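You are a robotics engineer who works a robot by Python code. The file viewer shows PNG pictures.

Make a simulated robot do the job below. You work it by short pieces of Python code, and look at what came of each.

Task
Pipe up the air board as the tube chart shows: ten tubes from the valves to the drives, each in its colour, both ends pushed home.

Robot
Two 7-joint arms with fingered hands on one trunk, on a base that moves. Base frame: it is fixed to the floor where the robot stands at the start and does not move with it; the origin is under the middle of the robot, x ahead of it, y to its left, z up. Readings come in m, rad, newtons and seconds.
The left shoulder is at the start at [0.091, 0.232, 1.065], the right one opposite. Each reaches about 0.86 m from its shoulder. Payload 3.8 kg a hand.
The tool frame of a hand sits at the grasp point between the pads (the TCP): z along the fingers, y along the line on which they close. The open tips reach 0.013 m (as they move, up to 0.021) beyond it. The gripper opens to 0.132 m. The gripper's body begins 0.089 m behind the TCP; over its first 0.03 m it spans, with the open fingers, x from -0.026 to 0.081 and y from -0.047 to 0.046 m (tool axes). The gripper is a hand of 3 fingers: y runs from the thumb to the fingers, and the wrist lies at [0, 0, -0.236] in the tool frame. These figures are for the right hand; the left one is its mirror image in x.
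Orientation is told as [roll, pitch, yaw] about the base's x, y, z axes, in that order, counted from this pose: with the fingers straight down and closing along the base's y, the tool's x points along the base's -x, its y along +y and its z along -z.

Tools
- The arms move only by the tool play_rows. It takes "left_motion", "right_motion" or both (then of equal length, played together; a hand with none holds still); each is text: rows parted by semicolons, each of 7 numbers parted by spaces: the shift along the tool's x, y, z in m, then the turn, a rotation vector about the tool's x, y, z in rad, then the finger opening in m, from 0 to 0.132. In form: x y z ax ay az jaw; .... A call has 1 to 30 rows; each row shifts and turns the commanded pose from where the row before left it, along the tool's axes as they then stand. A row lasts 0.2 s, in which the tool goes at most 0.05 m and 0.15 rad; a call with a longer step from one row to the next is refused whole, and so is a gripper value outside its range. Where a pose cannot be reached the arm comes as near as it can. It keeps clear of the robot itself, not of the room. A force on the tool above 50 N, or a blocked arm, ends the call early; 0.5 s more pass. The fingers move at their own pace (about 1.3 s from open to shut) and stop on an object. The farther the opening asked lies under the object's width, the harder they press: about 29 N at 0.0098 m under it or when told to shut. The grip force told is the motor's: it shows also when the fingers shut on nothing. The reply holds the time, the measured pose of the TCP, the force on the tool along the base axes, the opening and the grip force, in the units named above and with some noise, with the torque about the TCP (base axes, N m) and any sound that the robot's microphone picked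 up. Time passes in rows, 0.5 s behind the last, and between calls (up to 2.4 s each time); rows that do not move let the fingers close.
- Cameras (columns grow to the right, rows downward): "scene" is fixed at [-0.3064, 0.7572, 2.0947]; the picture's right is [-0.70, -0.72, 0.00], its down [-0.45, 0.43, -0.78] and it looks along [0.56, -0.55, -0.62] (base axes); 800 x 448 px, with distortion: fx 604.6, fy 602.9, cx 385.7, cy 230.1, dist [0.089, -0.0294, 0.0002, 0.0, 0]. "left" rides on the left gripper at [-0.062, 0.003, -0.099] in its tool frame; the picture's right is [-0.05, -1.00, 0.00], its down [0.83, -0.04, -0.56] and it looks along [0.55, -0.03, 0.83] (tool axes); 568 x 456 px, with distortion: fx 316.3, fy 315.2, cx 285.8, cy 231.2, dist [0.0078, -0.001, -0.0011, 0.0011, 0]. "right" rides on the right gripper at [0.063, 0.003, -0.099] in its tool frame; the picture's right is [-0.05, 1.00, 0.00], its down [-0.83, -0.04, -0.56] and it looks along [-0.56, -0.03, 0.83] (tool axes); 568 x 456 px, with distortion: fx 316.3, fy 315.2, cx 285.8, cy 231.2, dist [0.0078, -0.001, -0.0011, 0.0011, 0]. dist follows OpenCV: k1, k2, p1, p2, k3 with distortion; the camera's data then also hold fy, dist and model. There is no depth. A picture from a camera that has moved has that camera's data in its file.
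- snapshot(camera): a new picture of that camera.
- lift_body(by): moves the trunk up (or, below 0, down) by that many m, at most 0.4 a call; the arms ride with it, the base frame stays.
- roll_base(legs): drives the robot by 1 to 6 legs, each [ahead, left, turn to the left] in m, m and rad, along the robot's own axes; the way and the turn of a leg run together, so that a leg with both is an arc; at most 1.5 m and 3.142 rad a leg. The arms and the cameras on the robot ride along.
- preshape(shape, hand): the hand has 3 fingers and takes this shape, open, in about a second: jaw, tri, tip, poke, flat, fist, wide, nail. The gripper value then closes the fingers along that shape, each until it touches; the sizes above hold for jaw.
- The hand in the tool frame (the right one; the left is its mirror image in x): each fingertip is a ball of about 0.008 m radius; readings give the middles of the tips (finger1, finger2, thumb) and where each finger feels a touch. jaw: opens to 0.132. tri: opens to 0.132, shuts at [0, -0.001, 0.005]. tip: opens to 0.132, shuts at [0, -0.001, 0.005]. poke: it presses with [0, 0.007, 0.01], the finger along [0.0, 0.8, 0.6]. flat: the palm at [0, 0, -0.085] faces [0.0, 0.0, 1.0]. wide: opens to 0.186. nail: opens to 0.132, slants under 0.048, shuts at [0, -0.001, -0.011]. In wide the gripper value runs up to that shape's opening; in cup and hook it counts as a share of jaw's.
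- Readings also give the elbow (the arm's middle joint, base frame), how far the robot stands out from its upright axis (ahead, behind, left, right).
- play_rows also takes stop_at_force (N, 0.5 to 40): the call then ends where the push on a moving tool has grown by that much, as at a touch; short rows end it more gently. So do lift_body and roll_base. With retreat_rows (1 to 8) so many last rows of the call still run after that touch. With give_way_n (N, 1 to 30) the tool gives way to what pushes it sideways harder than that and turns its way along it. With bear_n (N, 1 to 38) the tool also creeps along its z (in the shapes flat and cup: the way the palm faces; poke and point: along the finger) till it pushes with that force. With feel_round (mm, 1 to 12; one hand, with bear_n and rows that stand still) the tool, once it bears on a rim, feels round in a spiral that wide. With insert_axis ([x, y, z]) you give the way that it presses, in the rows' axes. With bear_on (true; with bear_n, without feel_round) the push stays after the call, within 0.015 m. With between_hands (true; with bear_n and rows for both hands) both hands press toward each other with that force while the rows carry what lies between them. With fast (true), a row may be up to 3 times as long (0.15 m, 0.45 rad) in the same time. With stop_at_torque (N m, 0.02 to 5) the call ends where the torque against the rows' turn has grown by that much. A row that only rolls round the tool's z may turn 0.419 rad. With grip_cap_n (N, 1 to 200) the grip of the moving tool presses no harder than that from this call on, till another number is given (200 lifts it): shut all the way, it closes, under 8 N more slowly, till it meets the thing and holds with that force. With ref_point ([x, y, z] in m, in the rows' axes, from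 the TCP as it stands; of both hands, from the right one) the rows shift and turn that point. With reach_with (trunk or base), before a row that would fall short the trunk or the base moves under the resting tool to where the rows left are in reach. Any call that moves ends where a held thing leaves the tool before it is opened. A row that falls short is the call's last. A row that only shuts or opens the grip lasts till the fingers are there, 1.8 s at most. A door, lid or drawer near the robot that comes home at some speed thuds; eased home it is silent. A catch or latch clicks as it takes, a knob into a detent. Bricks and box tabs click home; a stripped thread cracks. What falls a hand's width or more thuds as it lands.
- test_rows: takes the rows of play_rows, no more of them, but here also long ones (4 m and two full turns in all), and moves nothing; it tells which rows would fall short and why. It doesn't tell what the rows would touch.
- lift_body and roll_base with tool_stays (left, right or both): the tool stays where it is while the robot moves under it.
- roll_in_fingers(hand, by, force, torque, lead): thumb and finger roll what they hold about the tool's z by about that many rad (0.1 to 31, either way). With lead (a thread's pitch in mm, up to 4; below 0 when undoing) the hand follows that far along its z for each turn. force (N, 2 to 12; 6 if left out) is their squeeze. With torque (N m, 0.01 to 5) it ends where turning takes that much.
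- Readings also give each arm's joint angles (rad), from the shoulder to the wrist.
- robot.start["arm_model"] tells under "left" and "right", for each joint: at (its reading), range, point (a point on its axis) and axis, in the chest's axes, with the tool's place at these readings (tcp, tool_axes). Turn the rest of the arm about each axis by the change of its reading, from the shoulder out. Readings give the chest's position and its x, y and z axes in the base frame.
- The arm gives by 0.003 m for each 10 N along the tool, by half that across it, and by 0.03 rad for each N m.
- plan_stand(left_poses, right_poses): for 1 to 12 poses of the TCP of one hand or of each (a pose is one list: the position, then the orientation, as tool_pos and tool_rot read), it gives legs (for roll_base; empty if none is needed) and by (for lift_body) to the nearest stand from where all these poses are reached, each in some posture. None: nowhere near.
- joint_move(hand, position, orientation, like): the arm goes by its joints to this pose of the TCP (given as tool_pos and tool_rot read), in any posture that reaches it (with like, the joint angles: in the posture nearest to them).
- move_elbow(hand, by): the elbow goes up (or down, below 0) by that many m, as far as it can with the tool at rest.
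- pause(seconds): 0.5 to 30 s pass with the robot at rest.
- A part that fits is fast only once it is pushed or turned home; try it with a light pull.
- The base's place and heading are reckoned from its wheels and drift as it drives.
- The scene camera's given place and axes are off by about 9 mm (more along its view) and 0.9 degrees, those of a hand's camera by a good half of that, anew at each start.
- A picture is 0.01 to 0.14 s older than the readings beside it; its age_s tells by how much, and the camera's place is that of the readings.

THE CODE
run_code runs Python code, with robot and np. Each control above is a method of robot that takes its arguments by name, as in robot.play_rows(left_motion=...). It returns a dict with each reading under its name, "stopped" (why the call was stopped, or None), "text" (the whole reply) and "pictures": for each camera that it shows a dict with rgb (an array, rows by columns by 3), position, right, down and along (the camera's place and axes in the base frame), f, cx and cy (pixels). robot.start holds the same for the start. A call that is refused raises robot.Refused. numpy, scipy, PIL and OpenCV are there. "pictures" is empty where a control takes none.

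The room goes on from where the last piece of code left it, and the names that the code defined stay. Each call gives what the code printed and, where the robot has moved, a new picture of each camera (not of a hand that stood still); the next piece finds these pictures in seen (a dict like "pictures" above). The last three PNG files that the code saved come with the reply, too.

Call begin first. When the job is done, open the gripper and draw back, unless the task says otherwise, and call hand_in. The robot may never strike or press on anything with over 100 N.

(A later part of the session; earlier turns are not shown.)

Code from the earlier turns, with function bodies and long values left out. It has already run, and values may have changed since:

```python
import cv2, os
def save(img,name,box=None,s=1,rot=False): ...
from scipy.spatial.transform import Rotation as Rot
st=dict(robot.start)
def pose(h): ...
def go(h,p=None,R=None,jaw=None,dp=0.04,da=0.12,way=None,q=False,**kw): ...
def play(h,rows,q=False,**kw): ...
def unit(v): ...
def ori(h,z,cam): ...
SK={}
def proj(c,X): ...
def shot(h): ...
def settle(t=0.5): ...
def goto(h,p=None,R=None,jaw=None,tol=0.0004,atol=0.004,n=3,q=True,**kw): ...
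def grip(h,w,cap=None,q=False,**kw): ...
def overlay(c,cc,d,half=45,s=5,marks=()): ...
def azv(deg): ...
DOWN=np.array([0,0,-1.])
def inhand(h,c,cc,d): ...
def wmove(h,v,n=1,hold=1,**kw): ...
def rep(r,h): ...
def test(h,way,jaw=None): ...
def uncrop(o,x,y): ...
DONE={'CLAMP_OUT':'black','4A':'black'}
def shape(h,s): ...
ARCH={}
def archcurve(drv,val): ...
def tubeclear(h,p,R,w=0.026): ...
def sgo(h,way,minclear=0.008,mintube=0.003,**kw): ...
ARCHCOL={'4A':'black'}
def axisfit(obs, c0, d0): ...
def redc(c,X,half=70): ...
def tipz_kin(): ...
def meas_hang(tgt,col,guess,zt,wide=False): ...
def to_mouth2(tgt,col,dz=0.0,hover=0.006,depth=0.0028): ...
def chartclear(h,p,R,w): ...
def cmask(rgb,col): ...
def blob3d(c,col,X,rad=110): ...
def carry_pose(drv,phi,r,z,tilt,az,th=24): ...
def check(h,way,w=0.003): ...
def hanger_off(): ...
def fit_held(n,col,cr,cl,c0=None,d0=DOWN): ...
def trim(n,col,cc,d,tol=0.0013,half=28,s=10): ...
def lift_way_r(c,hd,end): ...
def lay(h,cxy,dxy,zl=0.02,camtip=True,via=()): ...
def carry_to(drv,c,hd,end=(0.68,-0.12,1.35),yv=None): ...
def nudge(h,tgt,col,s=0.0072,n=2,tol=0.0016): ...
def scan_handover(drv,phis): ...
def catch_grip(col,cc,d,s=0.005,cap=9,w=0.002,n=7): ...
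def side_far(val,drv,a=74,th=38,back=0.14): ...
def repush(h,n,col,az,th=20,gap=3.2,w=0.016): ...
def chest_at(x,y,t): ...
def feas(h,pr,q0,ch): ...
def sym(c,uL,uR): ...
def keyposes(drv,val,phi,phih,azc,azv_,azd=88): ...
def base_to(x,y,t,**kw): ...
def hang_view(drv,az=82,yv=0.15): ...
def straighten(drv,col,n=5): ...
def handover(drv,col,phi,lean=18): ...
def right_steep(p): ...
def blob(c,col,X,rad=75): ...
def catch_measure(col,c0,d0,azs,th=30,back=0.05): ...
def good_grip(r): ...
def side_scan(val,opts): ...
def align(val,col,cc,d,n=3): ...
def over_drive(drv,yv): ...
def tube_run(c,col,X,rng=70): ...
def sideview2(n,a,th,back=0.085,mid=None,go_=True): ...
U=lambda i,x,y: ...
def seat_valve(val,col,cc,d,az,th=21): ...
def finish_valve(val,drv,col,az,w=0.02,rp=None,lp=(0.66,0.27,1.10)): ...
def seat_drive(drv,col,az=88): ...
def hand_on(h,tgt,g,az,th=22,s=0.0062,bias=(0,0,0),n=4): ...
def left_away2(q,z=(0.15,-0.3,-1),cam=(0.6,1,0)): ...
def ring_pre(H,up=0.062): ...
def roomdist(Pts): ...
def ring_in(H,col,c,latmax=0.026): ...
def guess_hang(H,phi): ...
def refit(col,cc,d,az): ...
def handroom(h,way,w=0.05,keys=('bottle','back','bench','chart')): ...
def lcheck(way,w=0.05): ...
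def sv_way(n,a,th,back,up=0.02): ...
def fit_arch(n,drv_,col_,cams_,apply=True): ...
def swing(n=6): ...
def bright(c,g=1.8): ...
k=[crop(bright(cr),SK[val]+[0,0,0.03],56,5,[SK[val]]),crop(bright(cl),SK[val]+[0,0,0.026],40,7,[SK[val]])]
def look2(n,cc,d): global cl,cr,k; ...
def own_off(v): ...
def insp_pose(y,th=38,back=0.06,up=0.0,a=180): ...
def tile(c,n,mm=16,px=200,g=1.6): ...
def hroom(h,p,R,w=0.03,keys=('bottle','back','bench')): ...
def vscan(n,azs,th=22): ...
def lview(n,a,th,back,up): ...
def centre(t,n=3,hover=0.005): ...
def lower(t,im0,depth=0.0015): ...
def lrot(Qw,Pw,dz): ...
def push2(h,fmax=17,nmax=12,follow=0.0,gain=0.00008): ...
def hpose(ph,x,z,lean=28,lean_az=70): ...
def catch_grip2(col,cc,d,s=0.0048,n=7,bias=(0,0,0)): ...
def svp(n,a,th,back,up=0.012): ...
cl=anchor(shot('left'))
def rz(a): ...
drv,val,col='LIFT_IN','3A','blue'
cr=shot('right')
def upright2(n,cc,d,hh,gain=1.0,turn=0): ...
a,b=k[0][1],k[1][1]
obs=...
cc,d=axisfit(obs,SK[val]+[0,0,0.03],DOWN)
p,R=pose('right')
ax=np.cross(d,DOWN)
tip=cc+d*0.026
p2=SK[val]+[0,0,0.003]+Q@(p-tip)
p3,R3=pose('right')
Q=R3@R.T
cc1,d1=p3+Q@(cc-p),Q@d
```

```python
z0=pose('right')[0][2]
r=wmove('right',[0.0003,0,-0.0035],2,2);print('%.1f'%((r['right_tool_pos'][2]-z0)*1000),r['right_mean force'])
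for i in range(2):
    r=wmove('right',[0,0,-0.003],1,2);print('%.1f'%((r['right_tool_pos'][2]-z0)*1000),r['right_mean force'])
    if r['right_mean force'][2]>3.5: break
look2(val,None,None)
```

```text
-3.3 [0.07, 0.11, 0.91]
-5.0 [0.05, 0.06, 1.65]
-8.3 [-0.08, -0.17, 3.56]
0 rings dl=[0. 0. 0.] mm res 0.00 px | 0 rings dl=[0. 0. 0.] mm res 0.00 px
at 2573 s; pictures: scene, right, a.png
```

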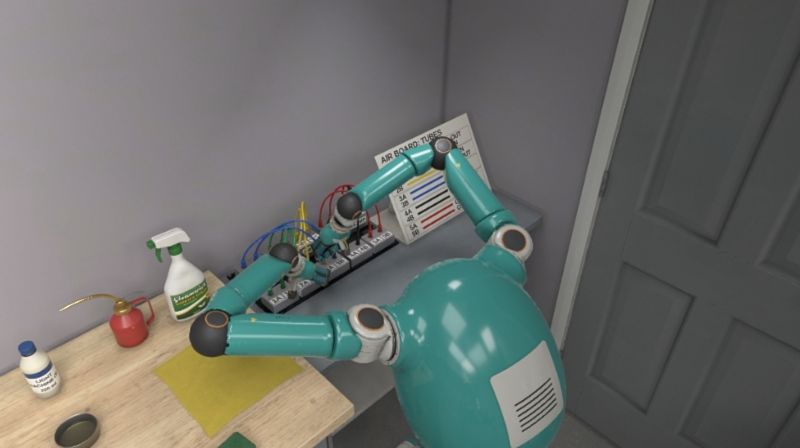

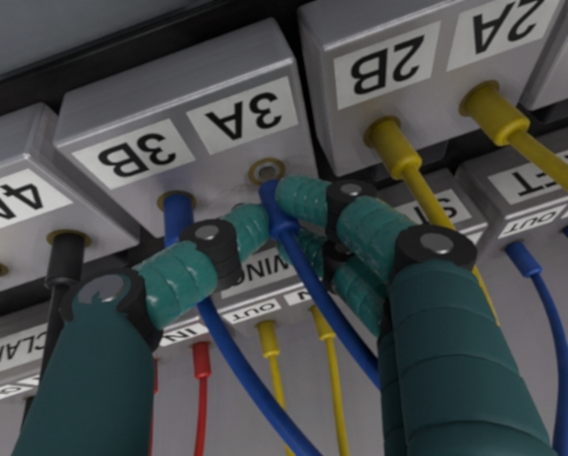

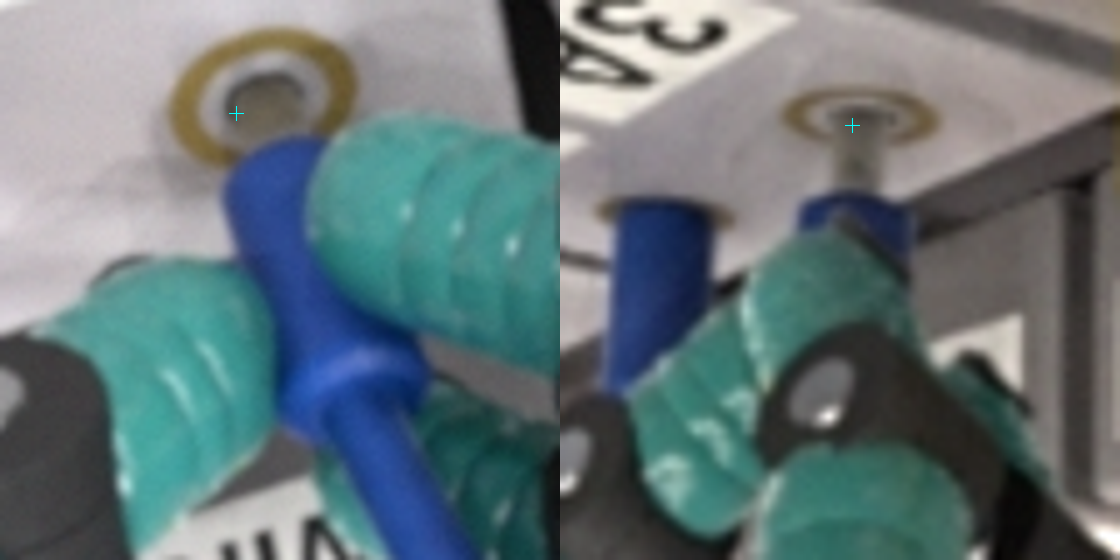

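```python
sn=push2('right',fmax=17,nmax=11);print(sn);look2(val,None,None);rep(st,'right');print(st['right_fingertips'])
```

```text
push -2:5N, -5:5N, -6:9N, -6:12N, -11:11N snap, -13:14N, -13:16N, -15:19N | side [-0.6 -3.6] w 5.6
True
0 rings dl=[0. 0. 0.] mm res 0.00 px | 0 rings dl=[0. 0. 0.] mm res 0.00 px
  p [ 0.8136 -0.0365  0.9075] F [1.1, -0.2, 0.6] w 0.0047 g 6.4   None
[[0.0124, 0.0099, 0.0048], [-0.0118, 0.0074, 0.0047], [0.0005, -0.0085, 0.0033]]
at 2580 s; pictures: scene, right, a.png
```

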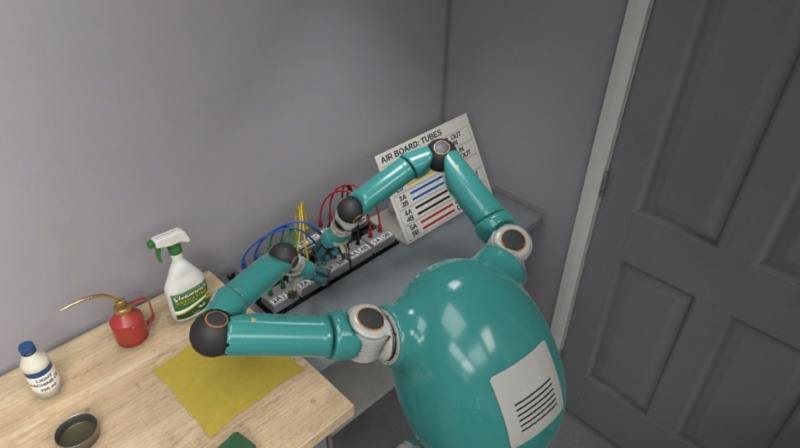

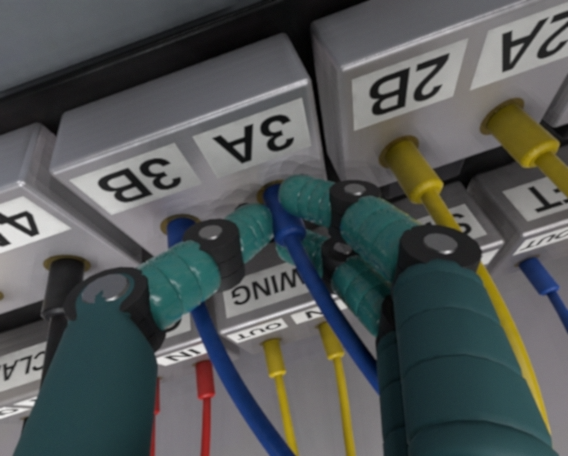

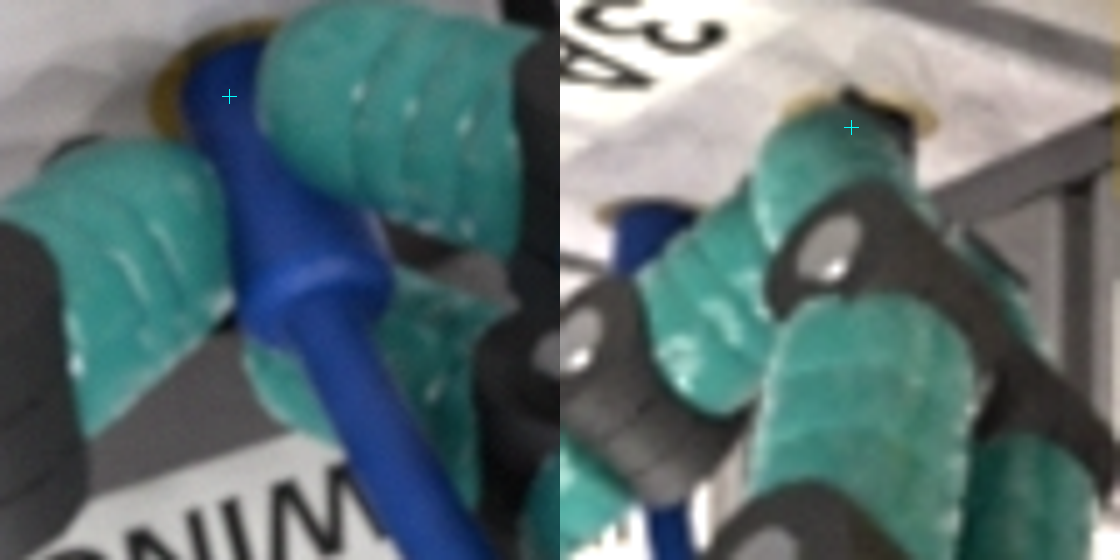

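```python
r=play('right',[[0,0,0,0,0,0,w] for w in (0.008,0.012,0.016,0.017,0.017,0.017)],q=True);print(r.get('right_touch'),r['right_mean force'])
DONE[val]=col;A=archcurve(drv,val);ARCH[val]=A+np.outer(np.sin(np.linspace(0,np.pi,len(A)))**2,[0,0,0.016]);ARCHCOL[val]=col
p,R=pose('right');way=[(p+azv(175)*0.008+[0,0,0.005],R),(p+azv(178)*0.025+[0,0,0.009],R),(p+azv(185)*0.055+[0,0,0.016],R)];check('right',way,0.017)
t_=r.get('right_touch')
if t_ is None or all(x is None or x[2]>0.009 for x in t_):
    sgo('right',way,jaw=0.017,dp=0.008,mintube=-0.008);settle();look2(val,None,None)
```

```text
[None, None, [0.0057, -0.0191, 0.0143]] [0.27, 0.29, 0.5]
track right margin 0.50 err 0.0000 clear 0.087 hand-valves [ 2.41  0.75 -1.51  2.01  1.47 -1.28  0.4 ] [ 0.66 -0.37  1.19]
 chart (np.float64(0.2154),) tubes (np.float64(0.0025928095167712497), '3A at z0.91 toolz 5') every row is in reach
0 rings dl=[0. 0. 0.] mm res 0.00 px | 0 rings dl=[0. 0. 0.] mm res 0.00 px
at 2585 s; pictures: scene, right, a.png
```

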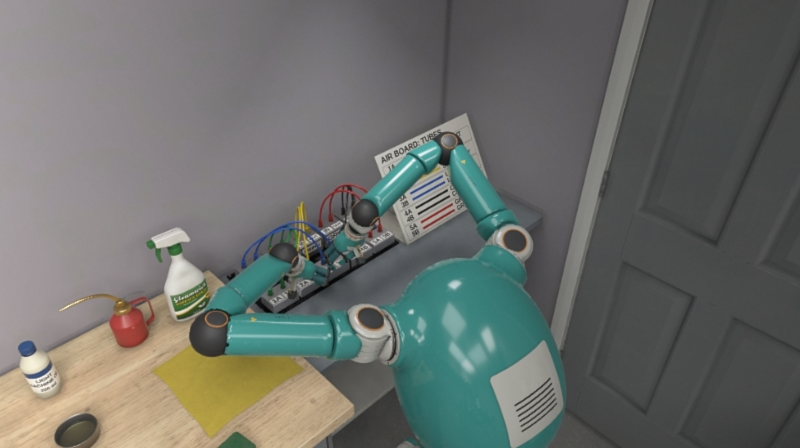

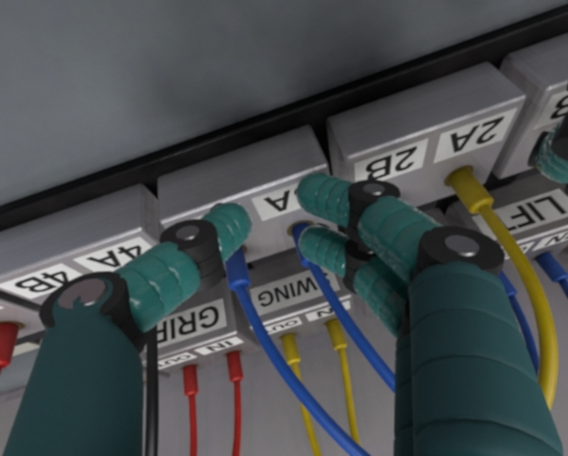

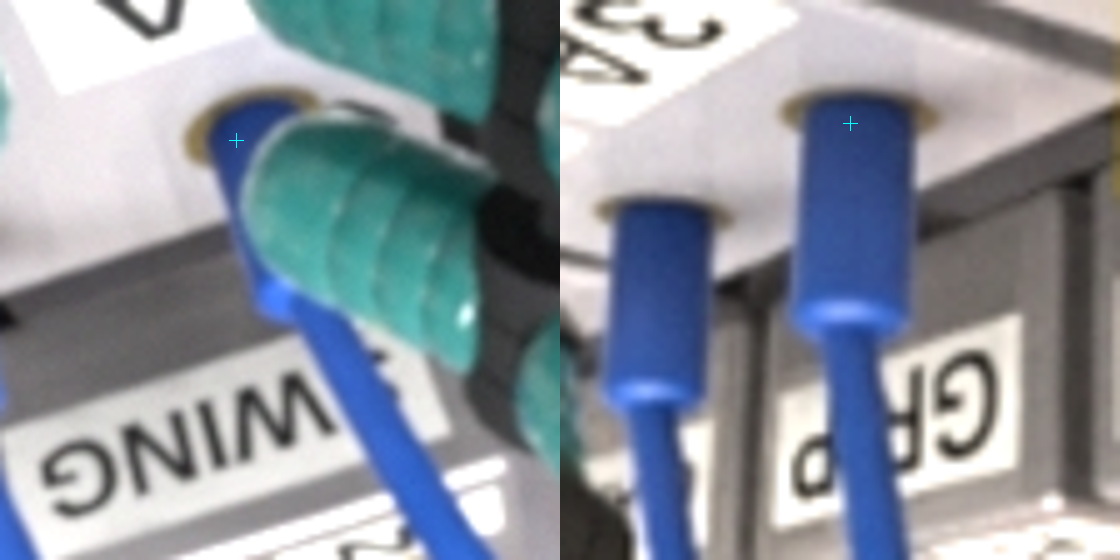

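```python
pl,Rl=pose('left');wl=[(pl+[-0.03,0.03,0.05],Rl),(np.array([0.68,0.20,1.06]),ori('left',[0.25,-0.25,-1],azv(115))),(np.array((0.66,0.32,1.10)),ori('left',[0.2,-0.25,-1],azv(105)))];lcheck(wl,0.04)
sgo('left',wl,jaw=0.04,minclear=0.02)
p,R=pose('right');sgo('right',[(p+[-0.02,0,0.008],R),insp_pose(-0.056)],jaw=0.02,dp=0.015);grip('right',0.07,q=True)
stops=[(-0.056,180),(0.04,180),(0.132,185),(-0.15,180),(-0.225,168)];check('right',[insp_pose(y,a=a) for y,a in stops],0.07)
INS=[]
for y,a in stops:
    sgo('right',[insp_pose(y,a=a)],jaw=0.07,dp=0.02);settle();INS.append(shot('right'))
def tile2(c,n,px=130,mm=17,g=1.6):
    X=SK[n]+[0,0,0.009];dep=(X-c['position'])@np.array(c['along']);u=proj(c,X)[0];h=mm*1e-3*316/dep;px=240
    M=np.array([[px/(2*h),0,px/2-u[0]*px/(2*h)],[0,px/(2*h),px/2-u[1]*px/(2*h)]])
    im=cv2.warpAffine(bright(c,g)['rgb'],M,(px,px),flags=cv2.INTER_CUBIC)[::-1,::-1].copy();cv2.putText(im,n,(3,14),0,0.5,(255,255,0),1);return im
V=[(2,'1A'),(2,'1B'),(1,'2A'),(1,'2B'),(0,'3A'),(0,'3B'),(3,'4A'),(3,'4B'),(4,'5A'),(4,'5B')]
Dv=[(2,'LIFT_IN'),(2,'LIFT_OUT'),(1,'STOP_IN'),(1,'STOP_OUT'),(0,'SWING_IN'),(0,'SWING_OUT'),(0,'GRIP_IN'),(3,'GRIP_OUT'),(4,'CLAMP_IN'),(4,'CLAMP_OUT')]
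T=[tile2(INS[i],n) for i,n in V+Dv];save(np.vstack([np.hstack(T[i:i+5]) for i in range(0,20,5)]),'a.png')
save(np.vstack([np.hstack([INS[i]['rgb'][::-1,::-1] for i in (2,1)]),np.hstack([INS[i]['rgb'][::-1,::-1] for i in (0,3)])]),'b.png')
```

```text
m 0.09 e 0.000 arm 0.093 cam-bench hand (0.088, 'bench') tubes 0.023 every row is in reach
track right margin 0.11 err 0.0000 clear 0.092 cam-shelf [ 2.32  1.12 -1.49  2.4   1.22 -1.59  0.37] [ 0.61 -0.48  1.17]
 chart (np.float64(0.0521),) tubes (np.float64(0.02951808455649611), '4B at z0.94 toolz 5') every row is in reach
at 2601 s; pictures: scene, right, left, a.png, b.png
```

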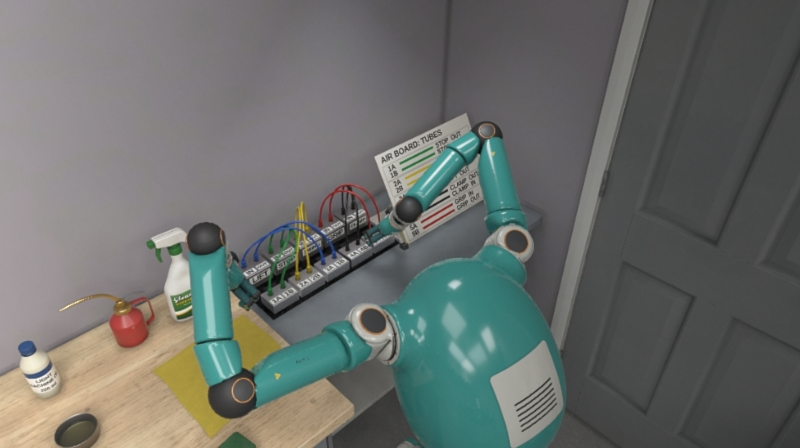

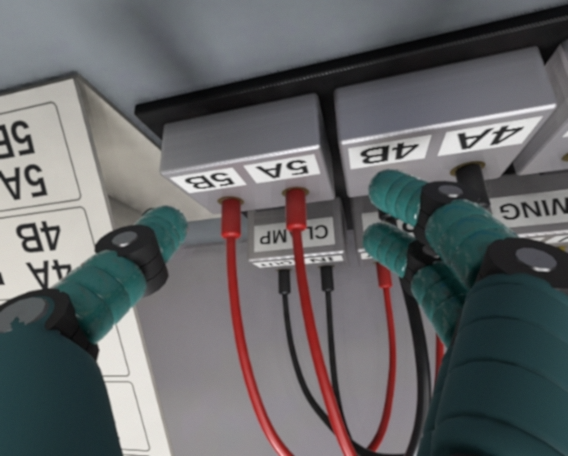

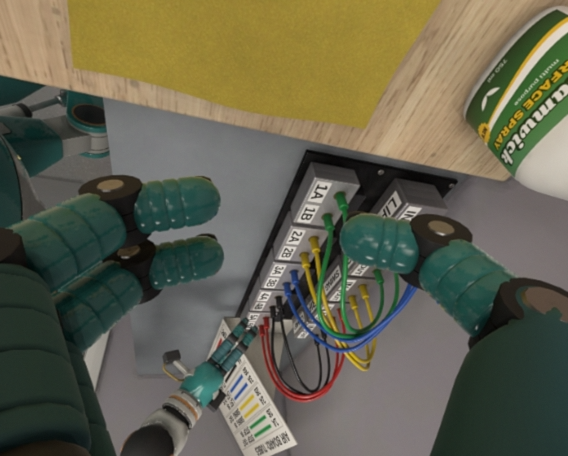

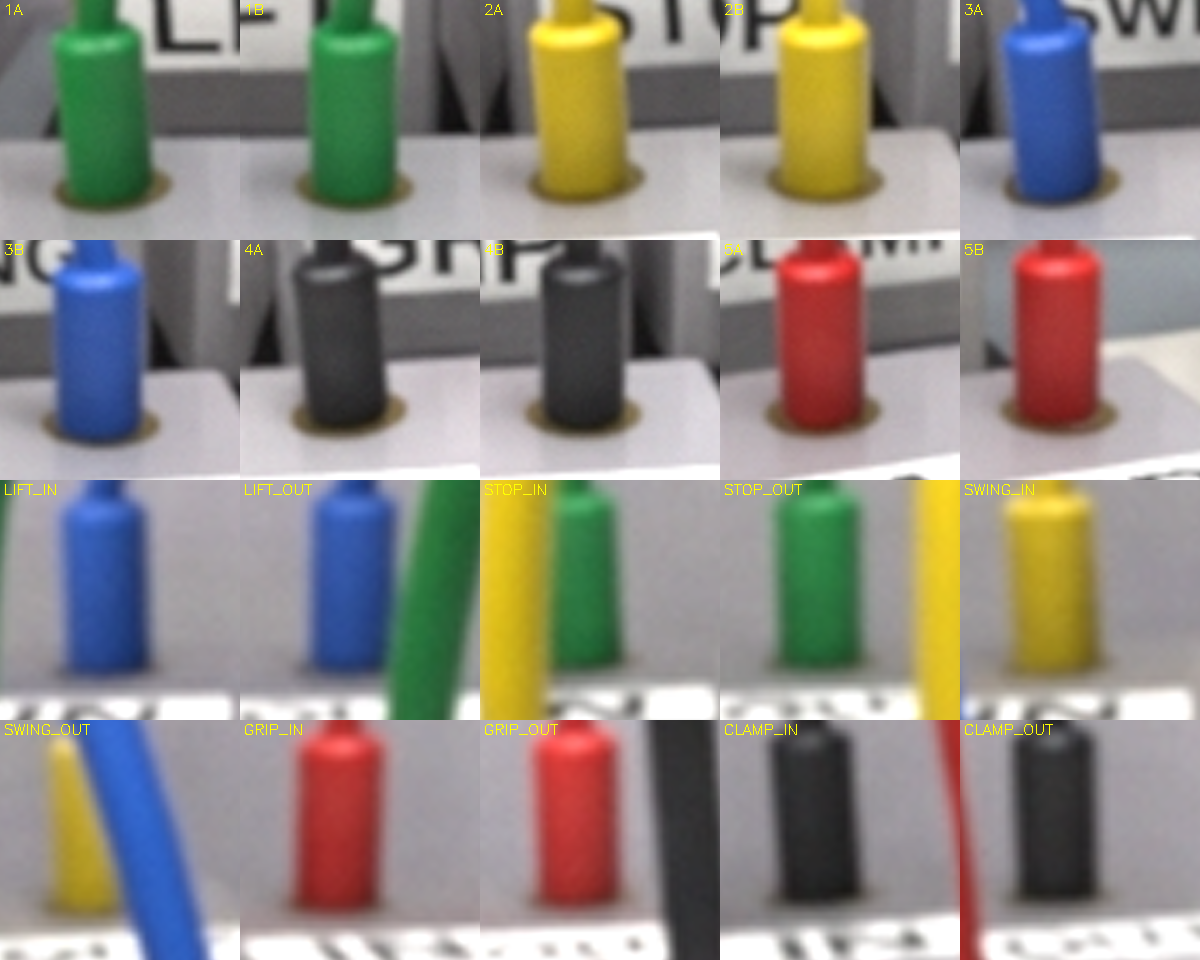

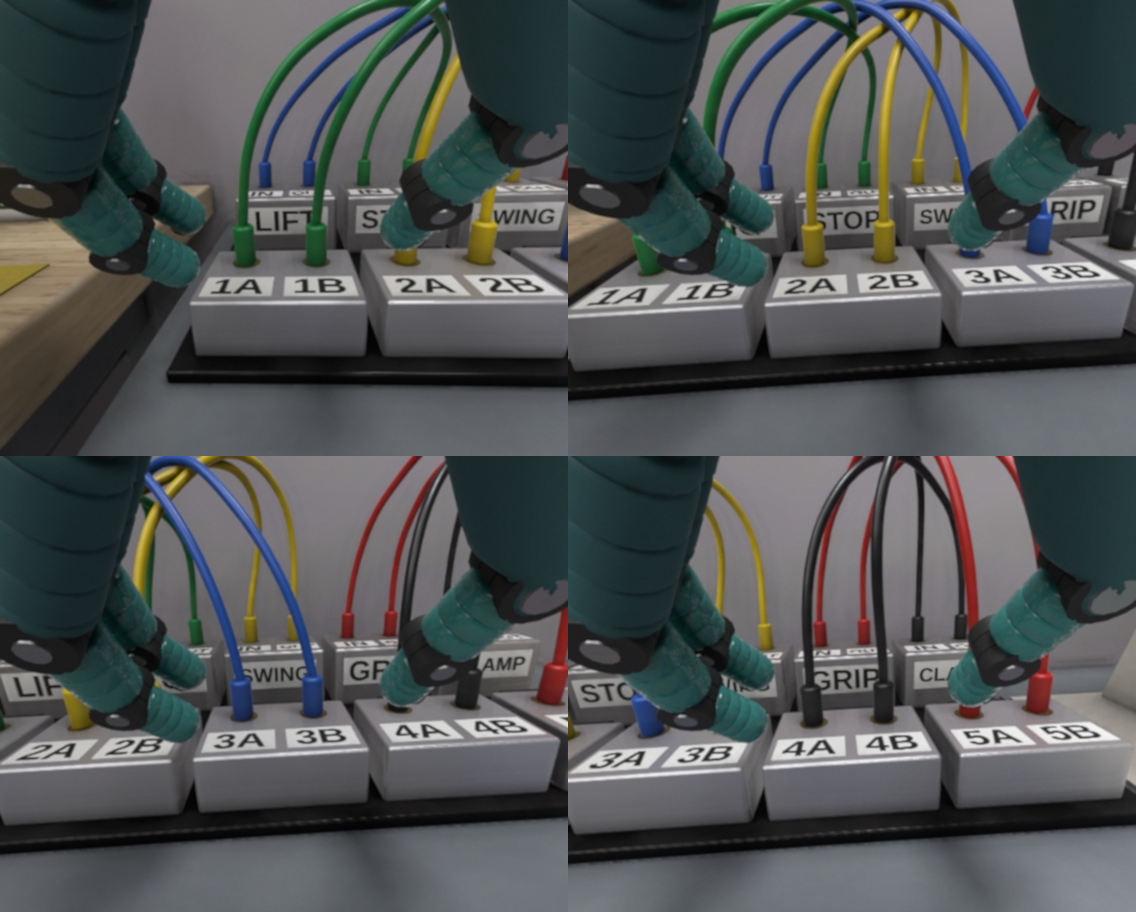

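```python
p,R=pose('right')
print(p)
way=[(p+np.array([-0.02,0.03,0.04]),R),(np.array([0.68,-0.10,1.04]),ori('right',[0.1,0,-1],azv(175)))]
print(check('right',way,0.07))
sgo('right',way,jaw=0.07,dp=0.025)
print(pose('right')[0], pose('left')[0])
```

```text
[ 0.7545 -0.2163  0.9336]
track right margin 0.12 err 0.0000 clear 0.112 cam-shelf [ 2.51  0.87 -1.26  1.89  2.03 -1.67  0.07] [ 0.63 -0.39  1.23]
 chart (np.float64(0.0613),) tubes (np.float64(0.03396591746544477), '4B at z0.95 toolz 5') every row is in reach
None
[ 0.6812 -0.1005  1.0379] [0.659  0.3216 1.1021]
at 2604 s; pictures: scene, right
```

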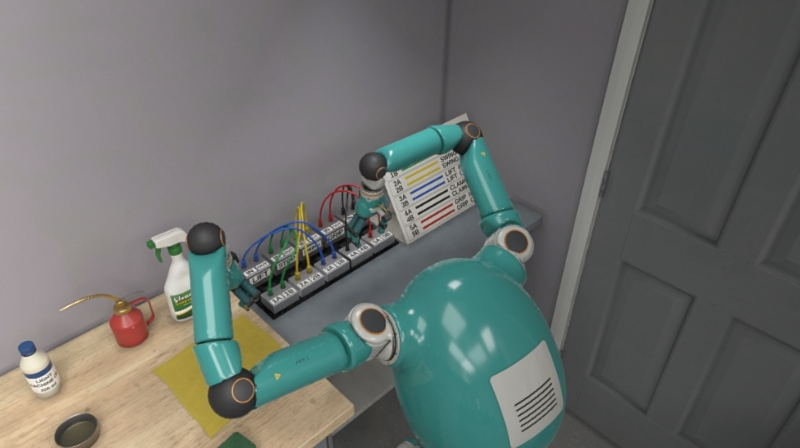

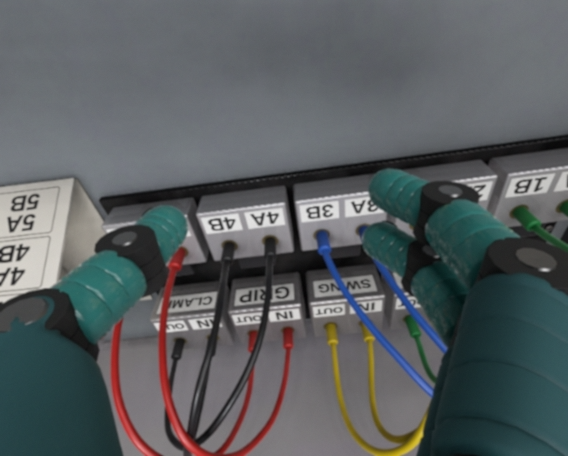

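```python
base_to(0.215,-0.055,-0.08)
grip('right',0.1)
grip('left',0.1)
print(pose('right')[0], pose('left')[0])
r=robot.snapshot(camera='scene')
from PIL import Image
im=Image.fromarray(np.asarray(r['pictures']['scene']['rgb']).astype('uint8')).crop((210,90,520,340)).resize((1240,1000),Image.LANCZOS)
im.save('final_scene.png')
```

```text
base [0.2129, -0.0575, -0.079] None  []
right t=2606.5 p=[ 0.6012 -0.0926  1.0374] rpy=[ 0.013 -0.101 -0.081] F=[0.1, -0.5, 1.1] T=[-0.01, 0.03, -0.01] w=0.0985 g=0.2
    left_mean force : [0.02, -0.11, -0.02]
    right_mean force : [-0.01, 0.02, -0.09]
    tips [[0.0124, 0.0571, 0.005], [-0.0116, 0.0583, 0.005], [0.0006, -0.0597, 0.0038]]
left t=2607.7 p=[0.5768 0.3301 1.1019] rpy=[-0.131  0.28   1.8  ] F=[-0.5, 0.2, 0.6] T=[0.0, 0.01, 0.01] w=0.0997 g=0.0
    left_mean force : [-0.18, 0.19, -0.39]
    right_mean force : [0.16, 0.1, -0.17]
    tips [[-0.0117, 0.0583, 0.0058], [0.0128, 0.0577, 0.0049], [0.0001, -0.0588, 0.0045]]
[ 0.6012 -0.0926  1.0374] [0.5768 0.3301 1.1019]
at 2608 s; pictures: scene, right, left, final_scene.png
```

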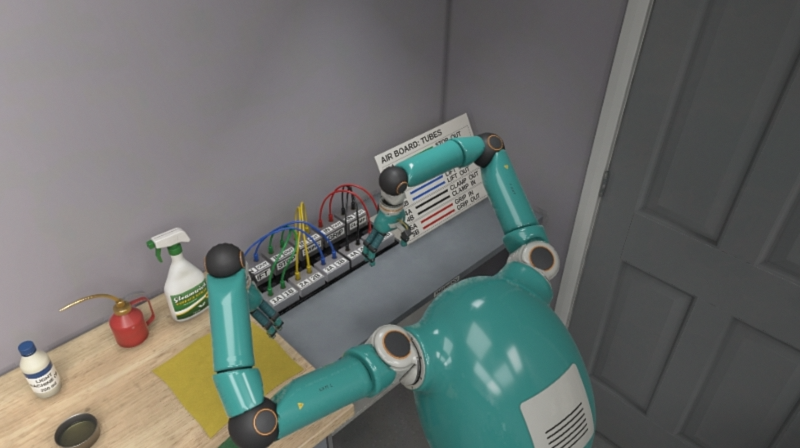

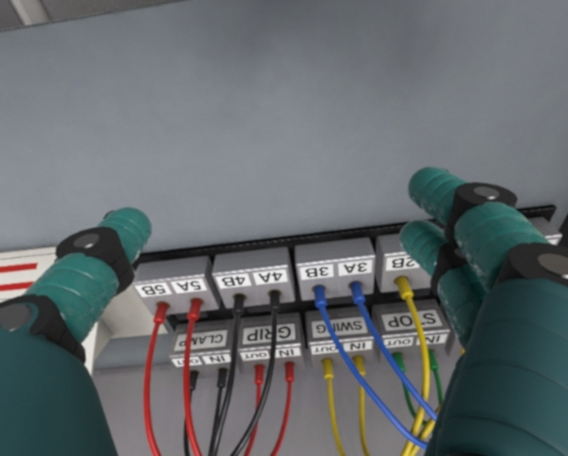

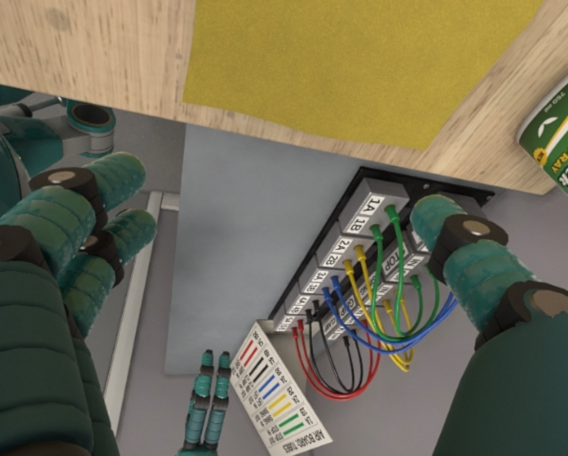

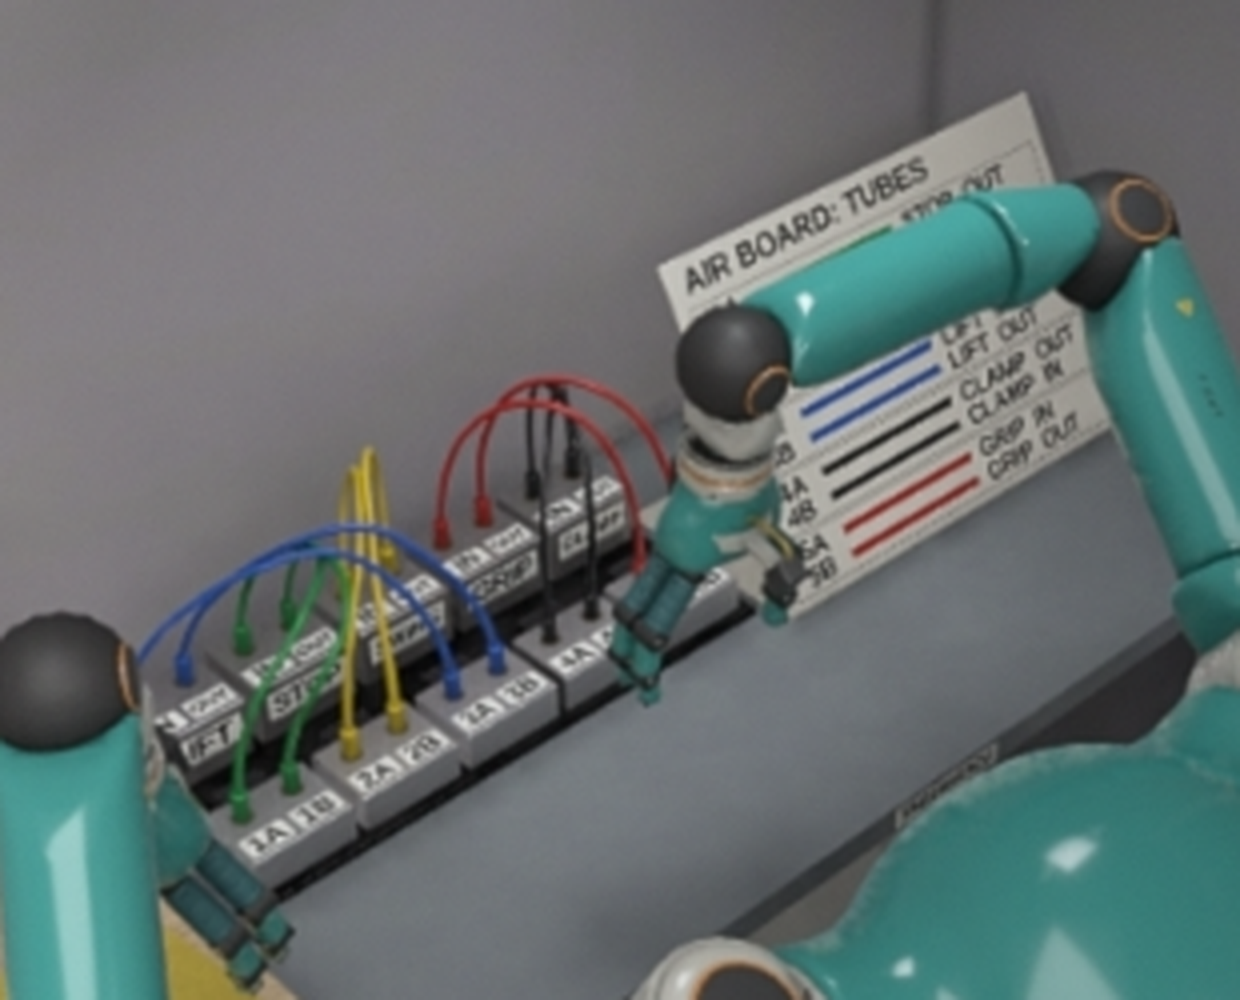

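```python
s0=np.asarray(robot.start['pictures']['scene']['rgb']).astype('uint8')
s1=np.asarray(seen['scene']['rgb']).astype('uint8')
Image.fromarray(s0).crop((360,100,510,260)).resize((900,960),Image.LANCZOS).save('chart0.png')
Image.fromarray(np.vstack([s0,s1])).save('cmp.png')
l=np.asarray(seen['left']['rgb']).astype('uint8')
Image.fromarray(l).crop((220,170,480,456)).rotate(180).resize((1040,1144),Image.LANCZOS).save('l_fin.png')
```

```text
at 2608 s; pictures: chart0.png, cmp.png, l_fin.png
```

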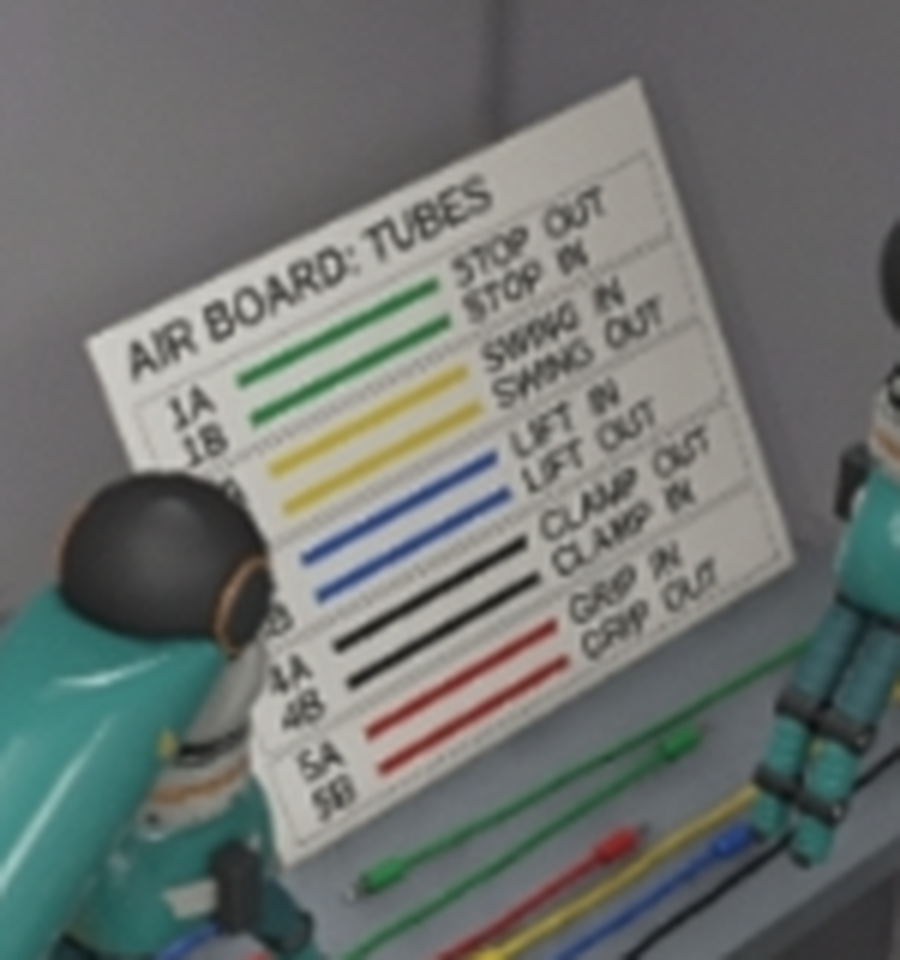

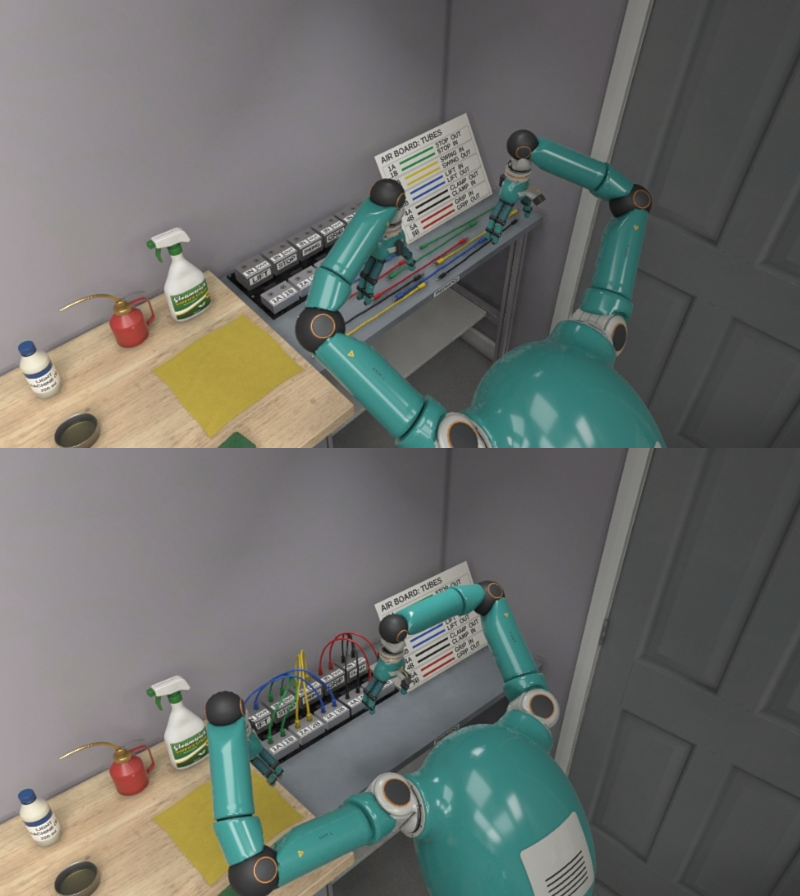

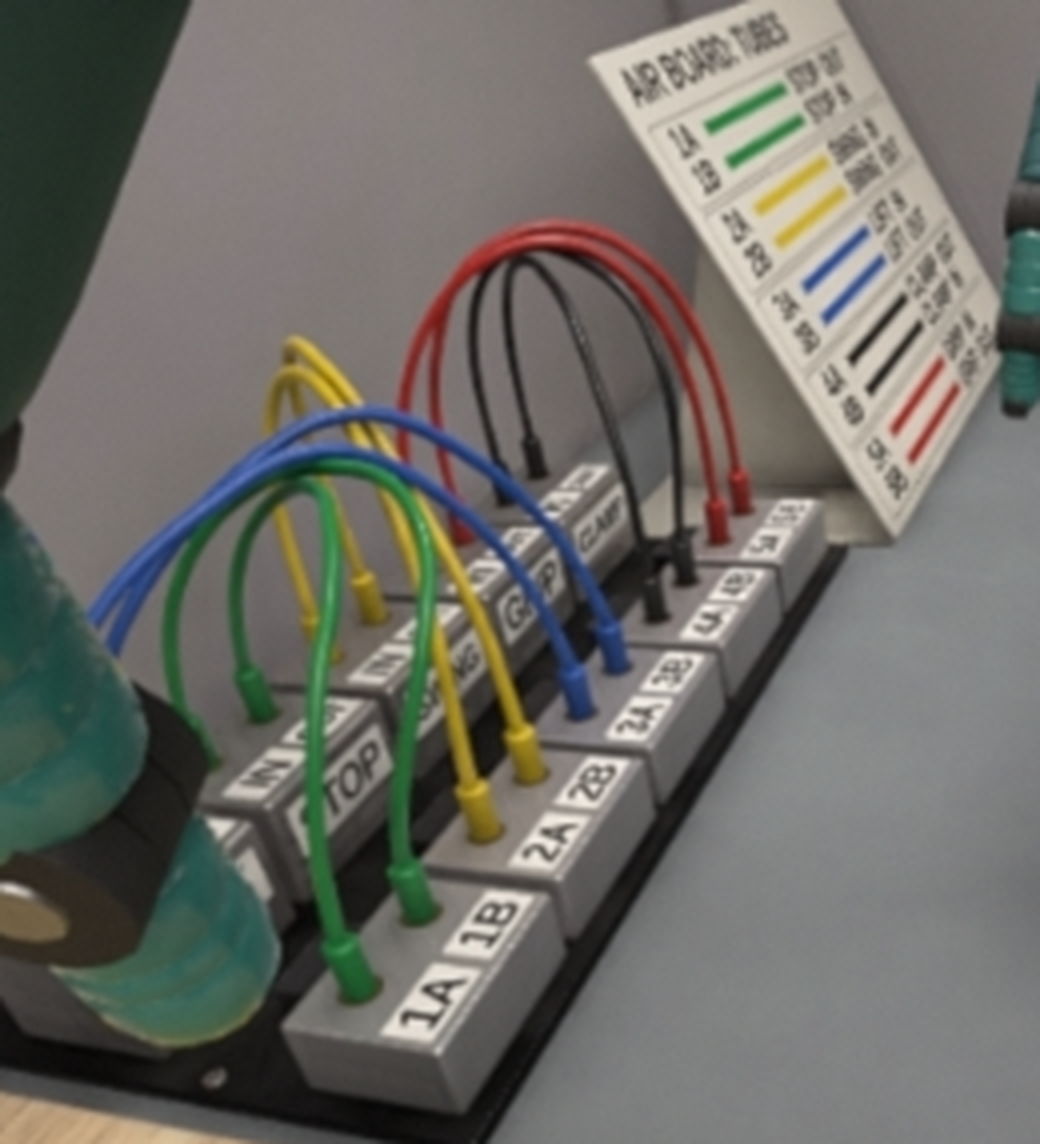

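Request:
hand_in()

```text
Handed in.
```

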